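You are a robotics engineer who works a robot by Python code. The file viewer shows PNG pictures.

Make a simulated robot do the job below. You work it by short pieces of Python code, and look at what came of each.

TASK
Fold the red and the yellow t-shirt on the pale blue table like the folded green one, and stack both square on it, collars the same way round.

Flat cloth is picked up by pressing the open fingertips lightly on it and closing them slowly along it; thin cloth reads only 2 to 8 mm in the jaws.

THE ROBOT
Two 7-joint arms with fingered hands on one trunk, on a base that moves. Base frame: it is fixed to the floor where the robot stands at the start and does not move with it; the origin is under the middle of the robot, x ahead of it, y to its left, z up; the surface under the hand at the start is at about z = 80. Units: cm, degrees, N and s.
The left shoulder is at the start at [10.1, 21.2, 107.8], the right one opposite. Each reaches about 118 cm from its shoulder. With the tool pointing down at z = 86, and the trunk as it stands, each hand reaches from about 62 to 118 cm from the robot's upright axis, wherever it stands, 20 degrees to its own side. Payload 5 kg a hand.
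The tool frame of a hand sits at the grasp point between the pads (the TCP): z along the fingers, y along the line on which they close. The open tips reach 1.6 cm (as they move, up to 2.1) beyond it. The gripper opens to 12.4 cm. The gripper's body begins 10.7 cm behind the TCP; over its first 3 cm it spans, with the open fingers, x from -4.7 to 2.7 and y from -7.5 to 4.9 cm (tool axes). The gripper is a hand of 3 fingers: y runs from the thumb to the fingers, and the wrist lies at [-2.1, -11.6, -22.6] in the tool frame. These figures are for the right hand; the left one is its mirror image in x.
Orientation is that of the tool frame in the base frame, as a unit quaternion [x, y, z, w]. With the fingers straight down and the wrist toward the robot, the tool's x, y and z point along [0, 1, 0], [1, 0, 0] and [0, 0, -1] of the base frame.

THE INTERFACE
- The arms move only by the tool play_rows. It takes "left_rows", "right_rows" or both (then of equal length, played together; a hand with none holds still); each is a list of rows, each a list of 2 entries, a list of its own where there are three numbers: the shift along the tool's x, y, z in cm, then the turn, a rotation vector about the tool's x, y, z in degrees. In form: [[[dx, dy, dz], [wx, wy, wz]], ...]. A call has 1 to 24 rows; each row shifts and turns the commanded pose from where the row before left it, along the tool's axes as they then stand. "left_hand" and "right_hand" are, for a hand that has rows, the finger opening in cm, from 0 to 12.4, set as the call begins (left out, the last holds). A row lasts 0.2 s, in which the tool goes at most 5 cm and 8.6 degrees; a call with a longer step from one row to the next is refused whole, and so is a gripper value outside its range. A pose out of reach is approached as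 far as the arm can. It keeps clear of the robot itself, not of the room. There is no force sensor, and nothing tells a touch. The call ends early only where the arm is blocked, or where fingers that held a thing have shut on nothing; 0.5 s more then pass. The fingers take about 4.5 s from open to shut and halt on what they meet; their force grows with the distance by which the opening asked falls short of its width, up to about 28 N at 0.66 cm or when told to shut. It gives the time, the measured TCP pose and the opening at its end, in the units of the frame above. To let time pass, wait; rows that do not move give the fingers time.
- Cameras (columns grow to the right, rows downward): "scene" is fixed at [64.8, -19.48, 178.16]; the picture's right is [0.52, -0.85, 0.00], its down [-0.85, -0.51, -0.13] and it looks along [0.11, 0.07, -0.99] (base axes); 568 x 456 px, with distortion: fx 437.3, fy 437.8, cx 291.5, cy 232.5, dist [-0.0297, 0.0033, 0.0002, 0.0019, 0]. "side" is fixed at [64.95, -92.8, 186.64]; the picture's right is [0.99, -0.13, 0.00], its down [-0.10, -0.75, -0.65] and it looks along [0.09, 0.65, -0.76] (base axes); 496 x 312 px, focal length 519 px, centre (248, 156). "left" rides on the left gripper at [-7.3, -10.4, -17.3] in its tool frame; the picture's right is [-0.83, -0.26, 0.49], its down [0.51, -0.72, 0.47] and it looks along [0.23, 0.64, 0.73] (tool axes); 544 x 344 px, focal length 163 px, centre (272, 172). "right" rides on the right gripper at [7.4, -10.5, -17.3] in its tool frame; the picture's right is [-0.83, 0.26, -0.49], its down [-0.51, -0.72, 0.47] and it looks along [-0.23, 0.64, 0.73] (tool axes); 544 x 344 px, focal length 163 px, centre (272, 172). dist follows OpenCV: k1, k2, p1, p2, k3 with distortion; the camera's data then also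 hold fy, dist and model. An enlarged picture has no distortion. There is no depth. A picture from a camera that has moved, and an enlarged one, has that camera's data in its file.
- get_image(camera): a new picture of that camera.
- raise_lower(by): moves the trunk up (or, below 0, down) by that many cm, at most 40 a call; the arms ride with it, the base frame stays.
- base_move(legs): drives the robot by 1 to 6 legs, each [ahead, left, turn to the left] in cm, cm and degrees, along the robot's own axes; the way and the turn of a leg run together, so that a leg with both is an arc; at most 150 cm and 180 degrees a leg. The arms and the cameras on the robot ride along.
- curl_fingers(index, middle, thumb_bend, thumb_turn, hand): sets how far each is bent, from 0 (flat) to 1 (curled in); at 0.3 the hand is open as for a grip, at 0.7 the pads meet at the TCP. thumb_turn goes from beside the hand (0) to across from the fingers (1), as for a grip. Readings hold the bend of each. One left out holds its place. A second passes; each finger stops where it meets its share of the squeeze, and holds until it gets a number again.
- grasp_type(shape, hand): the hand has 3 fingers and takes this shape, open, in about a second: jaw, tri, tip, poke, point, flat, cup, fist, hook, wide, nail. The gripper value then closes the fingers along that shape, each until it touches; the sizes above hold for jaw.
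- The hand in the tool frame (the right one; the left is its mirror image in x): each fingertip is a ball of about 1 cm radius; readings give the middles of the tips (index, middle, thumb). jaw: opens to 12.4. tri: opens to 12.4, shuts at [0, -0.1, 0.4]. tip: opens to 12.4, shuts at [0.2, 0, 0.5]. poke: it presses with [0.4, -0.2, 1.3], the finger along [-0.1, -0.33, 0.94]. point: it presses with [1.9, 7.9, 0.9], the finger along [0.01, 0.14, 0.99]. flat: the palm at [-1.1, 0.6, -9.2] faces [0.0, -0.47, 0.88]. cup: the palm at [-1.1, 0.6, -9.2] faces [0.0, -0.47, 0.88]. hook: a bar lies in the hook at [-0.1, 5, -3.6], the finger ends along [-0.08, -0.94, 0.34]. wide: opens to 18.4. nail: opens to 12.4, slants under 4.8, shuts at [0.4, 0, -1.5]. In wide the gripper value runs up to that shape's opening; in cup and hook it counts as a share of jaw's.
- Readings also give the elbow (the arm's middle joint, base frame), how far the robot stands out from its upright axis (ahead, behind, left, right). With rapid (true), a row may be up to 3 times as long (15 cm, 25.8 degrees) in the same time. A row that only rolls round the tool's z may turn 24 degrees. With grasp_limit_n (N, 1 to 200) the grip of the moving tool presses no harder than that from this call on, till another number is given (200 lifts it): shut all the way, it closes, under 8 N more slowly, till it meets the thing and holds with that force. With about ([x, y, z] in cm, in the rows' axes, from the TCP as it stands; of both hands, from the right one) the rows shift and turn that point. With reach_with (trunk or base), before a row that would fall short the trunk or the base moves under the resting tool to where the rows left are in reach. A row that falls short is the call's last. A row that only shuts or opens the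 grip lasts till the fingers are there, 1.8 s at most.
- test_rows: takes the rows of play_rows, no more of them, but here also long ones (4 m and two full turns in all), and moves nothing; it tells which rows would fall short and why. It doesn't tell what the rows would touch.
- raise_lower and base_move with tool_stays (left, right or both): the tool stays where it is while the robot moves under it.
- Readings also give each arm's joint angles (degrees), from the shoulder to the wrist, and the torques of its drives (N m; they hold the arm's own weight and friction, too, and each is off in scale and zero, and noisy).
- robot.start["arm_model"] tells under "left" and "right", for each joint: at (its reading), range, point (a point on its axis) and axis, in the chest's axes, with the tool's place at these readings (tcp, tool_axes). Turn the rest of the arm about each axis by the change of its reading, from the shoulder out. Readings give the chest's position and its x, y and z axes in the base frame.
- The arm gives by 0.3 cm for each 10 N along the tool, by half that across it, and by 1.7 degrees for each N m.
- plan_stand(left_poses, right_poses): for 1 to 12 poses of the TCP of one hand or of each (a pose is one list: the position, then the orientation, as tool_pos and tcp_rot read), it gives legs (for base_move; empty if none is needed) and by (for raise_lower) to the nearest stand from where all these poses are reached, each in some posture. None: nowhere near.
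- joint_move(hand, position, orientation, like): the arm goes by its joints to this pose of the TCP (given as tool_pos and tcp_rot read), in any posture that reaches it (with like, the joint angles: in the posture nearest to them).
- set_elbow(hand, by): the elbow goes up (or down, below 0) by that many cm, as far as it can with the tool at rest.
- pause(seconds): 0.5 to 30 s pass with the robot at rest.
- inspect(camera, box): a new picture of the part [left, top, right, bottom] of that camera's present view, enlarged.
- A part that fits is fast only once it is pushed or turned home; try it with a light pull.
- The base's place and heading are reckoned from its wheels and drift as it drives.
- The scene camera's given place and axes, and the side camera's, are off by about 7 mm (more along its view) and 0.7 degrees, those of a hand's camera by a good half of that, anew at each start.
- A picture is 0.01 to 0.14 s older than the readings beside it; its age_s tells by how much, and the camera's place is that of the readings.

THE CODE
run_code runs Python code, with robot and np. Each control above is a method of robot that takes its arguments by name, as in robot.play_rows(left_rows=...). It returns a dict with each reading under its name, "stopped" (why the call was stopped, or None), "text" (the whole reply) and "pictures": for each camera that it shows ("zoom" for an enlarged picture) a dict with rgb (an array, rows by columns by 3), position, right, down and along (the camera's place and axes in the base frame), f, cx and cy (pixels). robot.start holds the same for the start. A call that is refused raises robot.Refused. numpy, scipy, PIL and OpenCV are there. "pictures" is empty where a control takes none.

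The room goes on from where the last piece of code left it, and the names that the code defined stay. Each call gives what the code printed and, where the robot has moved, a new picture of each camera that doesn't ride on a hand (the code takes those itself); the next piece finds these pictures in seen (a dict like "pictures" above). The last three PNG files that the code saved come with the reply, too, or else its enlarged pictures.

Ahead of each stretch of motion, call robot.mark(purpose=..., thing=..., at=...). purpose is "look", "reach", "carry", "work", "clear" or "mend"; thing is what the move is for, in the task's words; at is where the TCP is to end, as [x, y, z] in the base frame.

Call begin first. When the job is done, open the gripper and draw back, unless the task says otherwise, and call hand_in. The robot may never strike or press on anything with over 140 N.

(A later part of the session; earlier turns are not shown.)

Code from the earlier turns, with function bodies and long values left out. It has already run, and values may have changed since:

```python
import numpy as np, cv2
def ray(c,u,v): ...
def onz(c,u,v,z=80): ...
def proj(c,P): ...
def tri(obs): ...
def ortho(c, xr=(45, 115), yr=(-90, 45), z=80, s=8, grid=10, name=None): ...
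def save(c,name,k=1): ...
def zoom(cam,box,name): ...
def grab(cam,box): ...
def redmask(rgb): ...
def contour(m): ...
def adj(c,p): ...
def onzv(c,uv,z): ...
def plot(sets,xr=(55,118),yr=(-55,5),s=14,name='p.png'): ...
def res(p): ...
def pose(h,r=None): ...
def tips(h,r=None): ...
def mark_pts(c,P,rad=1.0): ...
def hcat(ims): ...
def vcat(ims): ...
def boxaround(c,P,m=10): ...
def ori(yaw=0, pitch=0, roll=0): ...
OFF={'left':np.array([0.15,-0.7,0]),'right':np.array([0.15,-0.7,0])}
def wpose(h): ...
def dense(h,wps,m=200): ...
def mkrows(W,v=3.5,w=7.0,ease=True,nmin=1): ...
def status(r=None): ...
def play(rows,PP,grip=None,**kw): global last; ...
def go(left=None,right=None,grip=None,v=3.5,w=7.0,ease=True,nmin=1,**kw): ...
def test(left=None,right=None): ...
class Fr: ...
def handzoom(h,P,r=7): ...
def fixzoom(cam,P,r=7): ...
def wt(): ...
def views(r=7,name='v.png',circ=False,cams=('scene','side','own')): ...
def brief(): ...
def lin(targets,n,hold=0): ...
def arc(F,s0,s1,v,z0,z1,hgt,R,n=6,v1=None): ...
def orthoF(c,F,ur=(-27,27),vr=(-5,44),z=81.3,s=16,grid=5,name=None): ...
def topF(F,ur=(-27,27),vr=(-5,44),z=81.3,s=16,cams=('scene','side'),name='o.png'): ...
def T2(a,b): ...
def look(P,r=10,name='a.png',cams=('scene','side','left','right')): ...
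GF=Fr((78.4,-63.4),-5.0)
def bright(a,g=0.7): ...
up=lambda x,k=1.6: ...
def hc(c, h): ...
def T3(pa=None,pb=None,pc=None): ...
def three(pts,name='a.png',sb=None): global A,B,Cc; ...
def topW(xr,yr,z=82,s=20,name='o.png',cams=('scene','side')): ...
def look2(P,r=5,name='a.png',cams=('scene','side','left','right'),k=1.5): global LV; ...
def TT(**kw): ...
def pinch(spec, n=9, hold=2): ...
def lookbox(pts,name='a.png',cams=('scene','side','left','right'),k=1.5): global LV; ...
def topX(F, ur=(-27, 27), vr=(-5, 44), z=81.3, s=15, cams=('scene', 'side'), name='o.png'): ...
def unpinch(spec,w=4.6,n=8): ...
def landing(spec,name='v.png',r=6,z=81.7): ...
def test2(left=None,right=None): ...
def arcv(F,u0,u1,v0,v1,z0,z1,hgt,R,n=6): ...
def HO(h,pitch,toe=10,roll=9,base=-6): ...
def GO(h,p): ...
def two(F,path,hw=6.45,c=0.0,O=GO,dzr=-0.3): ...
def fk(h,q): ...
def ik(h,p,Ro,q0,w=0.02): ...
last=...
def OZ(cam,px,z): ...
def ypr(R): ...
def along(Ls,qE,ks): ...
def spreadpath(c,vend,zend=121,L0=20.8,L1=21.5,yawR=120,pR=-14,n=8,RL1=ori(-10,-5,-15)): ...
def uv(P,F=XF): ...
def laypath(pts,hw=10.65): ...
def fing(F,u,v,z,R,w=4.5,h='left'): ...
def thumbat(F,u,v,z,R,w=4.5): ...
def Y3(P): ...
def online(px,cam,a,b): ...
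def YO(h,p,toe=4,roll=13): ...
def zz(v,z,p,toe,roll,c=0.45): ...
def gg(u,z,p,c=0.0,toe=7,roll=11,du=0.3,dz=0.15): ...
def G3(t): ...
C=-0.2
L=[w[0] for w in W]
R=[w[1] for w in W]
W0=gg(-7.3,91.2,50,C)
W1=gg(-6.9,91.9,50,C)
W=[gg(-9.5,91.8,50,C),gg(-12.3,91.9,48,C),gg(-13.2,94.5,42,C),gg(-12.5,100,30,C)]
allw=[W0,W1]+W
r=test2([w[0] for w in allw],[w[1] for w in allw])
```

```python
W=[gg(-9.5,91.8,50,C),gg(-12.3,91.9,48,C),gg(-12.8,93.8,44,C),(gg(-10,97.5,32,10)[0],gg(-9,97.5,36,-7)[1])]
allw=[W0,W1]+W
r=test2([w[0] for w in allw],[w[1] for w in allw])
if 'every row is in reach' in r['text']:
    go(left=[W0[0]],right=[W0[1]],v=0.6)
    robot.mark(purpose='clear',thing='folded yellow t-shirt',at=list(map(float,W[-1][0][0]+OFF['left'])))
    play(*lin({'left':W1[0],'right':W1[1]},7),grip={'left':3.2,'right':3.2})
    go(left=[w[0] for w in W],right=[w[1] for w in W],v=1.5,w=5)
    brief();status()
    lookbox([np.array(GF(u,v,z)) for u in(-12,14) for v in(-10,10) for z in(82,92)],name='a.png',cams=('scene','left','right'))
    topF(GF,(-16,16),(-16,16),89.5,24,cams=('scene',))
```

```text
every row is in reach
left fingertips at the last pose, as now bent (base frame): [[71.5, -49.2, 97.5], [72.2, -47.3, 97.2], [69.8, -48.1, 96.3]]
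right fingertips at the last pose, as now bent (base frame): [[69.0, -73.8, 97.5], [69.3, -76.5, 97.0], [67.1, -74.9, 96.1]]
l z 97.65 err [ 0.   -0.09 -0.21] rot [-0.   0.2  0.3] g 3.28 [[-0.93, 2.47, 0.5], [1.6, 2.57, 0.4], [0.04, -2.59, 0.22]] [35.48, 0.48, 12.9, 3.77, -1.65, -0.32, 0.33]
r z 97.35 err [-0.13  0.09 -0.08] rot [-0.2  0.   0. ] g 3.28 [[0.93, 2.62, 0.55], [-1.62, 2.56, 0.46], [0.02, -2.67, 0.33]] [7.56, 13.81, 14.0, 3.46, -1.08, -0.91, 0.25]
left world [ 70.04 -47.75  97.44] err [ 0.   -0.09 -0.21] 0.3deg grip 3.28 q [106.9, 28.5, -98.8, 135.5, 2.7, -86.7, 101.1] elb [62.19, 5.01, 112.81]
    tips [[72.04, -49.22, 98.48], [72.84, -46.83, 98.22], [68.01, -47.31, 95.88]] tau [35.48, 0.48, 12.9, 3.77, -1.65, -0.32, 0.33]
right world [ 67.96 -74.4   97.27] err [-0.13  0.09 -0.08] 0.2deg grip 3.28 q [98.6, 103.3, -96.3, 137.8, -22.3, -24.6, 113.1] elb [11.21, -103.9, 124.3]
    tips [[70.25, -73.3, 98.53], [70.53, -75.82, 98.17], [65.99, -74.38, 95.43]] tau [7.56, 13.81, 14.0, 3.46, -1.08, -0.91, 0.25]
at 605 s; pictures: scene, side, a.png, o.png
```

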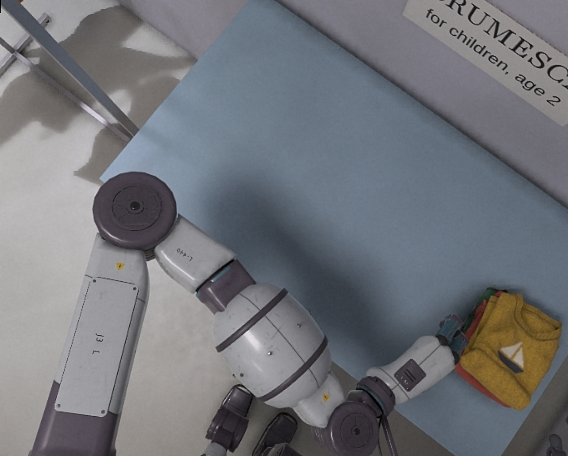

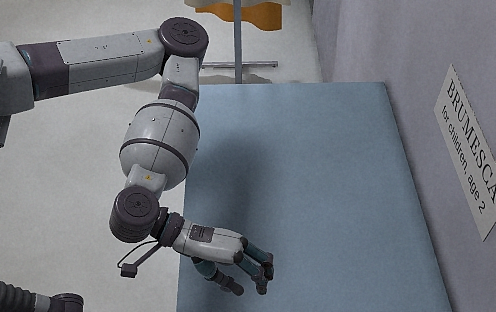

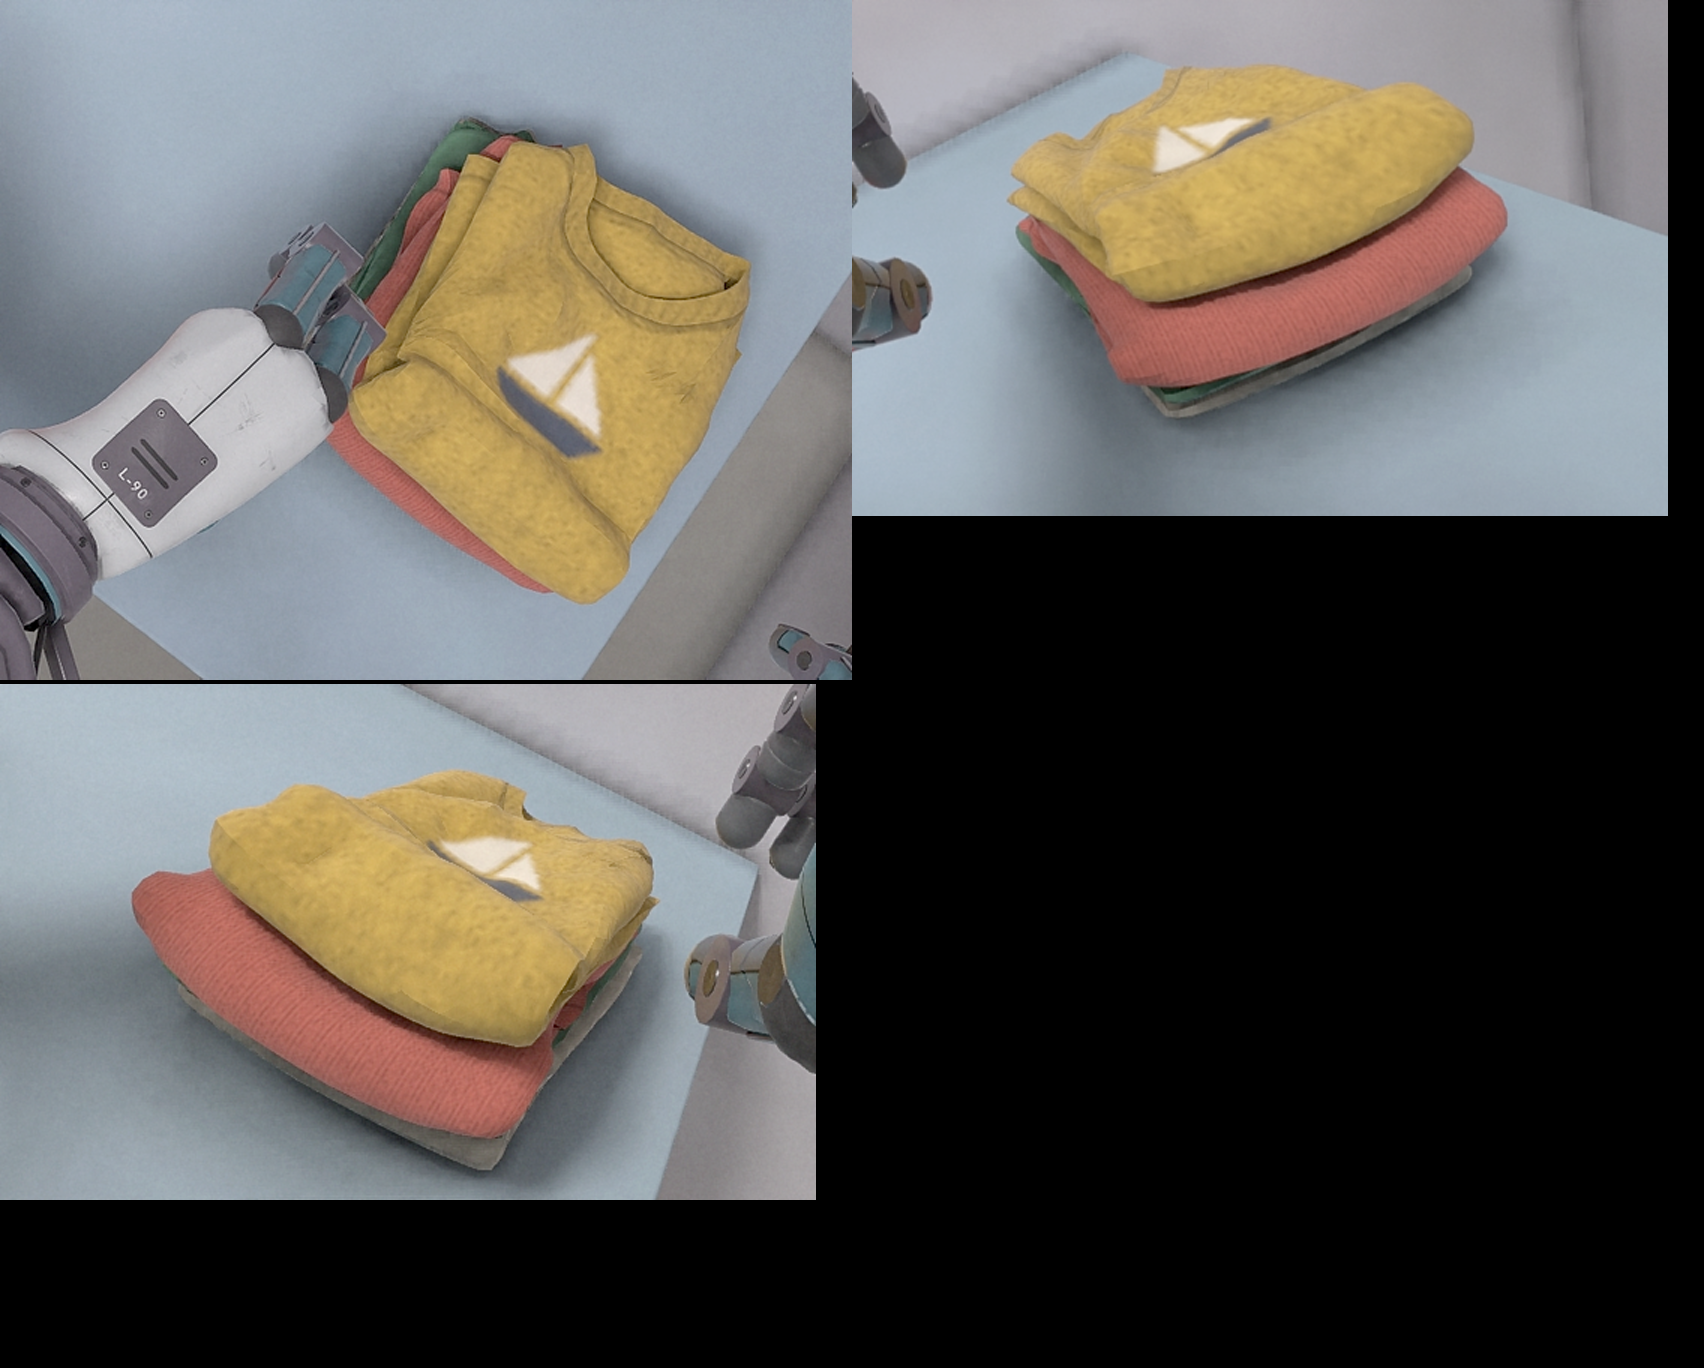

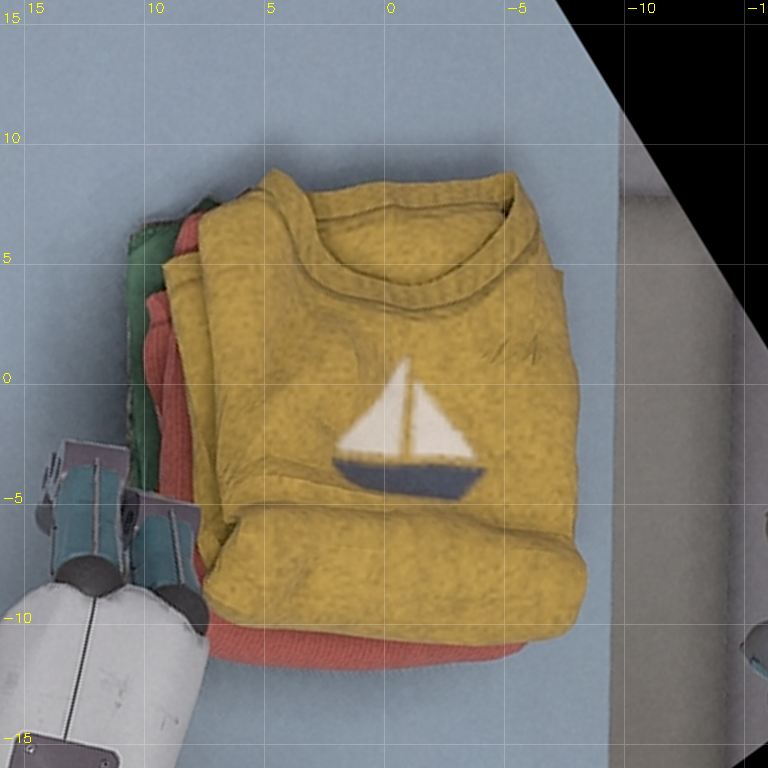

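```python
print('sail top',G3(TT(scene=(596,334),left=(1157,124),right=(502,840))))
print('hull R',G3(TT(scene=(603,450),left=(1270,119),right=(542,899))))
print('mast top?',G3(TT(scene=(596,334),right=(530,843))))
print('hull L',G3(TT(scene=(499,366),right=(428,841))))
print('sail L',G3(TT(scene=(507,361),left=(1156,172),right=(432,839))))
print('sail R',G3(TT(scene=(600,438),left=(1252,121),right=(540,889))))
print('collar L',G3(TT(scene=(587,145),left=(1057,133),right=(520,785))))
print('collar R',G3(TT(scene=(748,263),left=(1170,70))))
print('hem L',G3(TT(scene=(468,155),left=(1008,201))))
print('hem R',G3(TT(scene=(741,355),right=(659,900))))
print('roll L',G3(TT(scene=(358,385),left=(1098,208),right=(218,820))))
print('roll R',G3(TT(scene=(628,550),left=(1430,88),right=(580,962))))
print('red crease L',G3(TT(left=(1118,365),right=(135,888))))
print('beige corner R',G3(TT(left=(1470,275),right=(490,1168))))
```

```text
sail top ([0.3, -0.3, 90.0], [[-10.0, 4.5], [-2.7, 7.3], [15.3, -6.8]])
hull R ([-3.8, -4.0, 90.0], [[-2.3, 2.0], [-0.3, 5.0], [6.3, -4.6]])
mast top? ([1.1, -0.8, 89.2], [[-4.2, -0.3], [3.5, -0.9]])
hull L ([-3.3, 2.4, 89.4], [[-5.3, 0.3], [5.5, -1.3]])
sail L ([-3.1, 2.1, 89.9], [[-3.3, 4.5], [-3.4, 5.6], [9.7, -3.8]])
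sail R ([-3.3, -3.6, 90.0], [[-1.9, 1.0], [0.9, 4.1], [4.9, -4.2]])
collar L ([8.7, 3.4, 88.4], [[3.4, 10.1], [-10.7, 5.9], [6.6, 1.1]])
collar R ([9.0, -6.4, 88.6], [[5.9, 5.4], [-4.2, 3.4]])
hem L ([5.5, 8.0, 87.2], [[4.2, 2.1], [-2.3, 2.5]])
hem R ([5.2, -8.6, 87.2], [[-2.6, -0.6], [1.8, -0.5]])
roll L ([-8.7, 7.5, 91.6], [[6.4, 10.7], [2.7, 32.4], [25.7, -23.6]])
roll R ([-7.7, -7.7, 90.6], [[-0.6, 9.9], [-13.7, 8.3], [8.4, -3.6]])
red crease L ([-10.7, 8.9, 87.6], [[7.1, 11.2], [10.8, -10.3]])
beige corner R ([-9.6, -7.7, 81.6], [[9.1, 8.0], [5.9, -11.3]])
at 605 s; pictures: none, as the robot has not moved
```

```python
L=[(np.array([71.5,-40,102.]),ori(-12,22,-10)),(np.array([73,-30,105.]),ori(-10,10,-8))]
R=[(np.array([71,-78,101.]),ori(0,24,10)),(np.array([75,-83,106.]),ori(-5,10,8))]
q=ik('right',R[-1][0]+OFF['right'],R[-1][1],np.array(last['right_joint angles'],float));print(np.round(q),np.round(fk('right',q)[2],0))
r=test2(L,R)
if 'every row is in reach' in r['text'] and fk('right',q)[2][:,1].min()>-114:
    robot.mark(purpose='clear',thing='stack of t-shirts',at=list(map(float,L[-1][0]+OFF['left'])))
    go(left=L,right=R,v=2.6,w=6,grip={'left':8,'right':8})
    status()
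    topF(GF,(-16,16),(-16,16),88.5,24,cams=('scene',))
    lookbox([np.array(GF(u,v,z)) for u in(-13,13) for v in(-11,11) for z in(80,92)],name='a.png',cams=('scene','left','right'))
```

```text
[112.  94. -79. 122.  68. -51.  44.] [[  19.  -48.  122.]
 [  19.  -57.  122.]
 [  18.  -71.  122.]
 [  19. -105.  123.]
 [  33. -101.  124.]
 [  59.  -87.  125.]
 [  63.  -87.  122.]]
every row is in reach
left fingertips at the last pose, as now bent (base frame): [[76.1, -32.2, 105.0], [76.7, -29.8, 104.8], [71.3, -30.5, 104.2]]
right fingertips at the last pose, as now bent (base frame): [[77.7, -82.8, 106.0], [77.6, -85.3, 105.7], [72.4, -83.2, 105.1]]
left world [ 72.99 -30.14 104.96] err [-0.01 -0.14 -0.04] 0.5deg grip 7.68 q [120.5, 51.2, -88.3, 135.6, 48.7, -74.0, 82.8] elb [52.3, 20.51, 123.5]
    tips [[77.54, -31.92, 105.41], [78.16, -29.52, 105.24], [68.23, -29.32, 103.8]] tau [34.08, -0.33, 13.76, -1.42, -1.24, 0.2, 0.32]
right world [ 74.78 -82.85 105.96] err [-0.22  0.15 -0.04] 0.3deg grip 7.84 q [70.6, 96.3, -40.7, 122.2, 70.4, -46.5, 44.3] elb [18.38, -104.41, 126.31]
    tips [[79.67, -82.3, 106.43], [79.63, -84.77, 106.15], [69.83, -82.37, 104.73]] tau [17.27, 29.41, 17.35, -1.71, -1.02, 0.92, 0.27]
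at 608 s; pictures: scene, side, o.png, a.png
```

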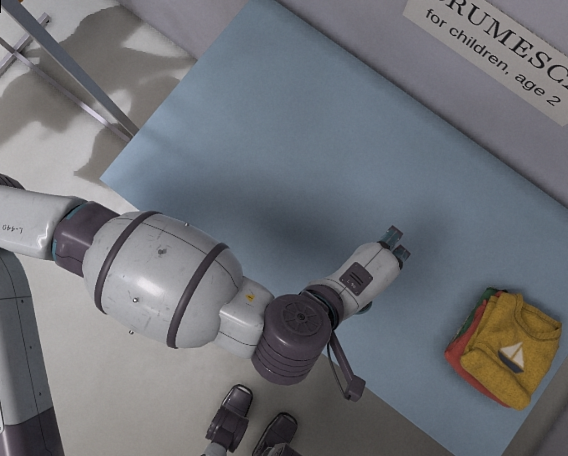

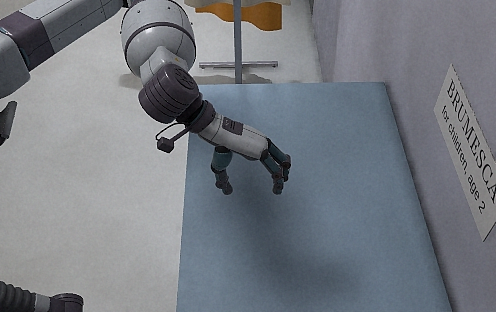

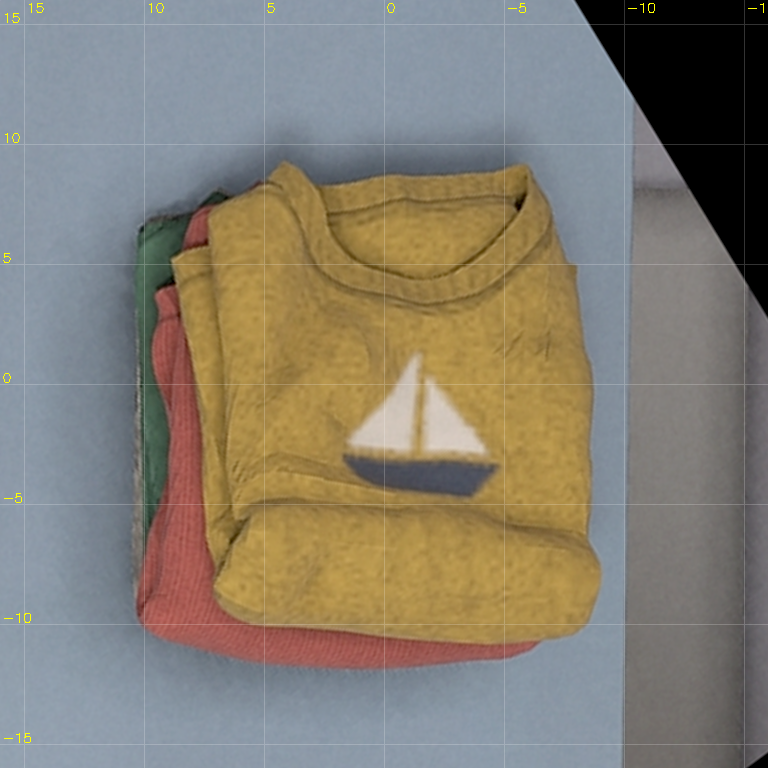

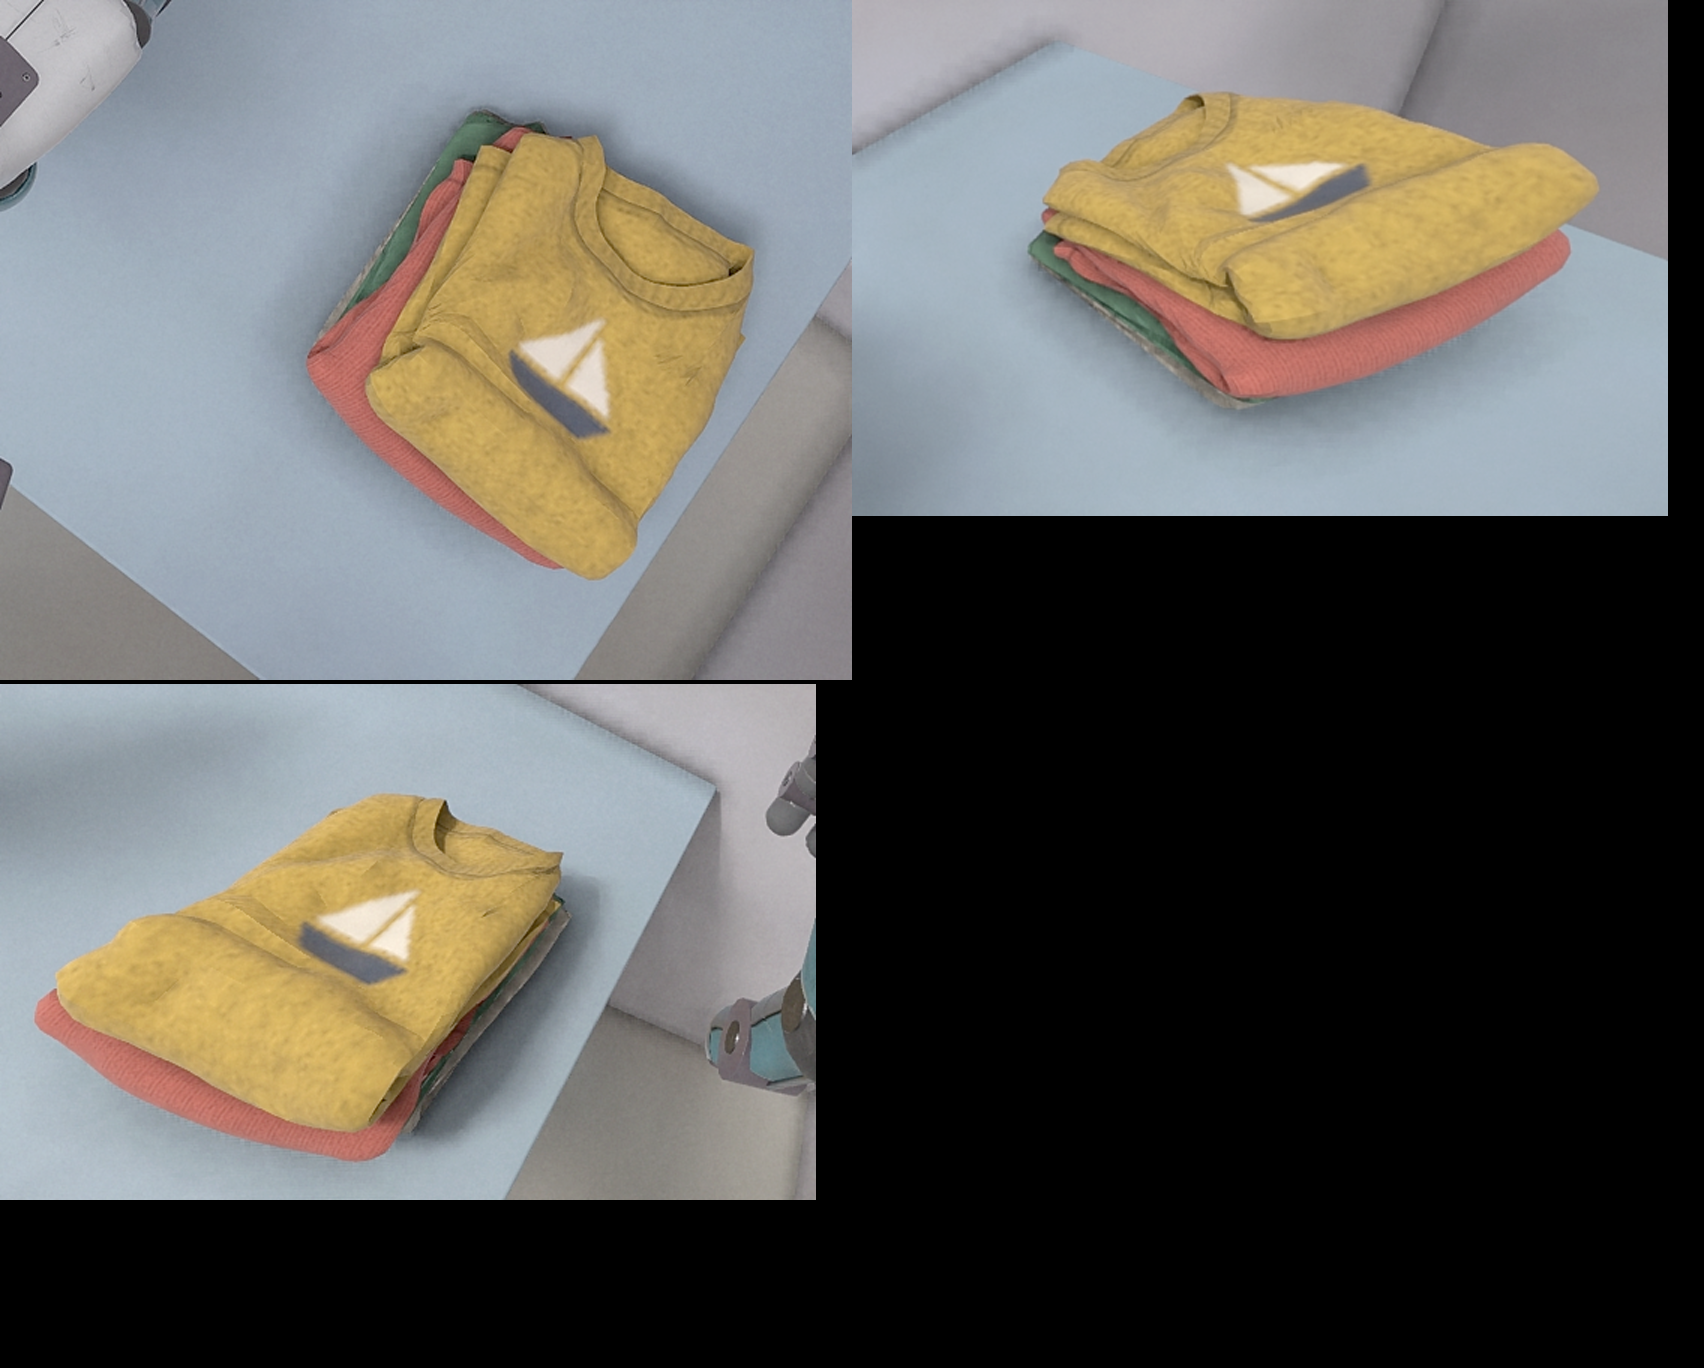

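Request:
hand_in()

```text
Handed in.
```

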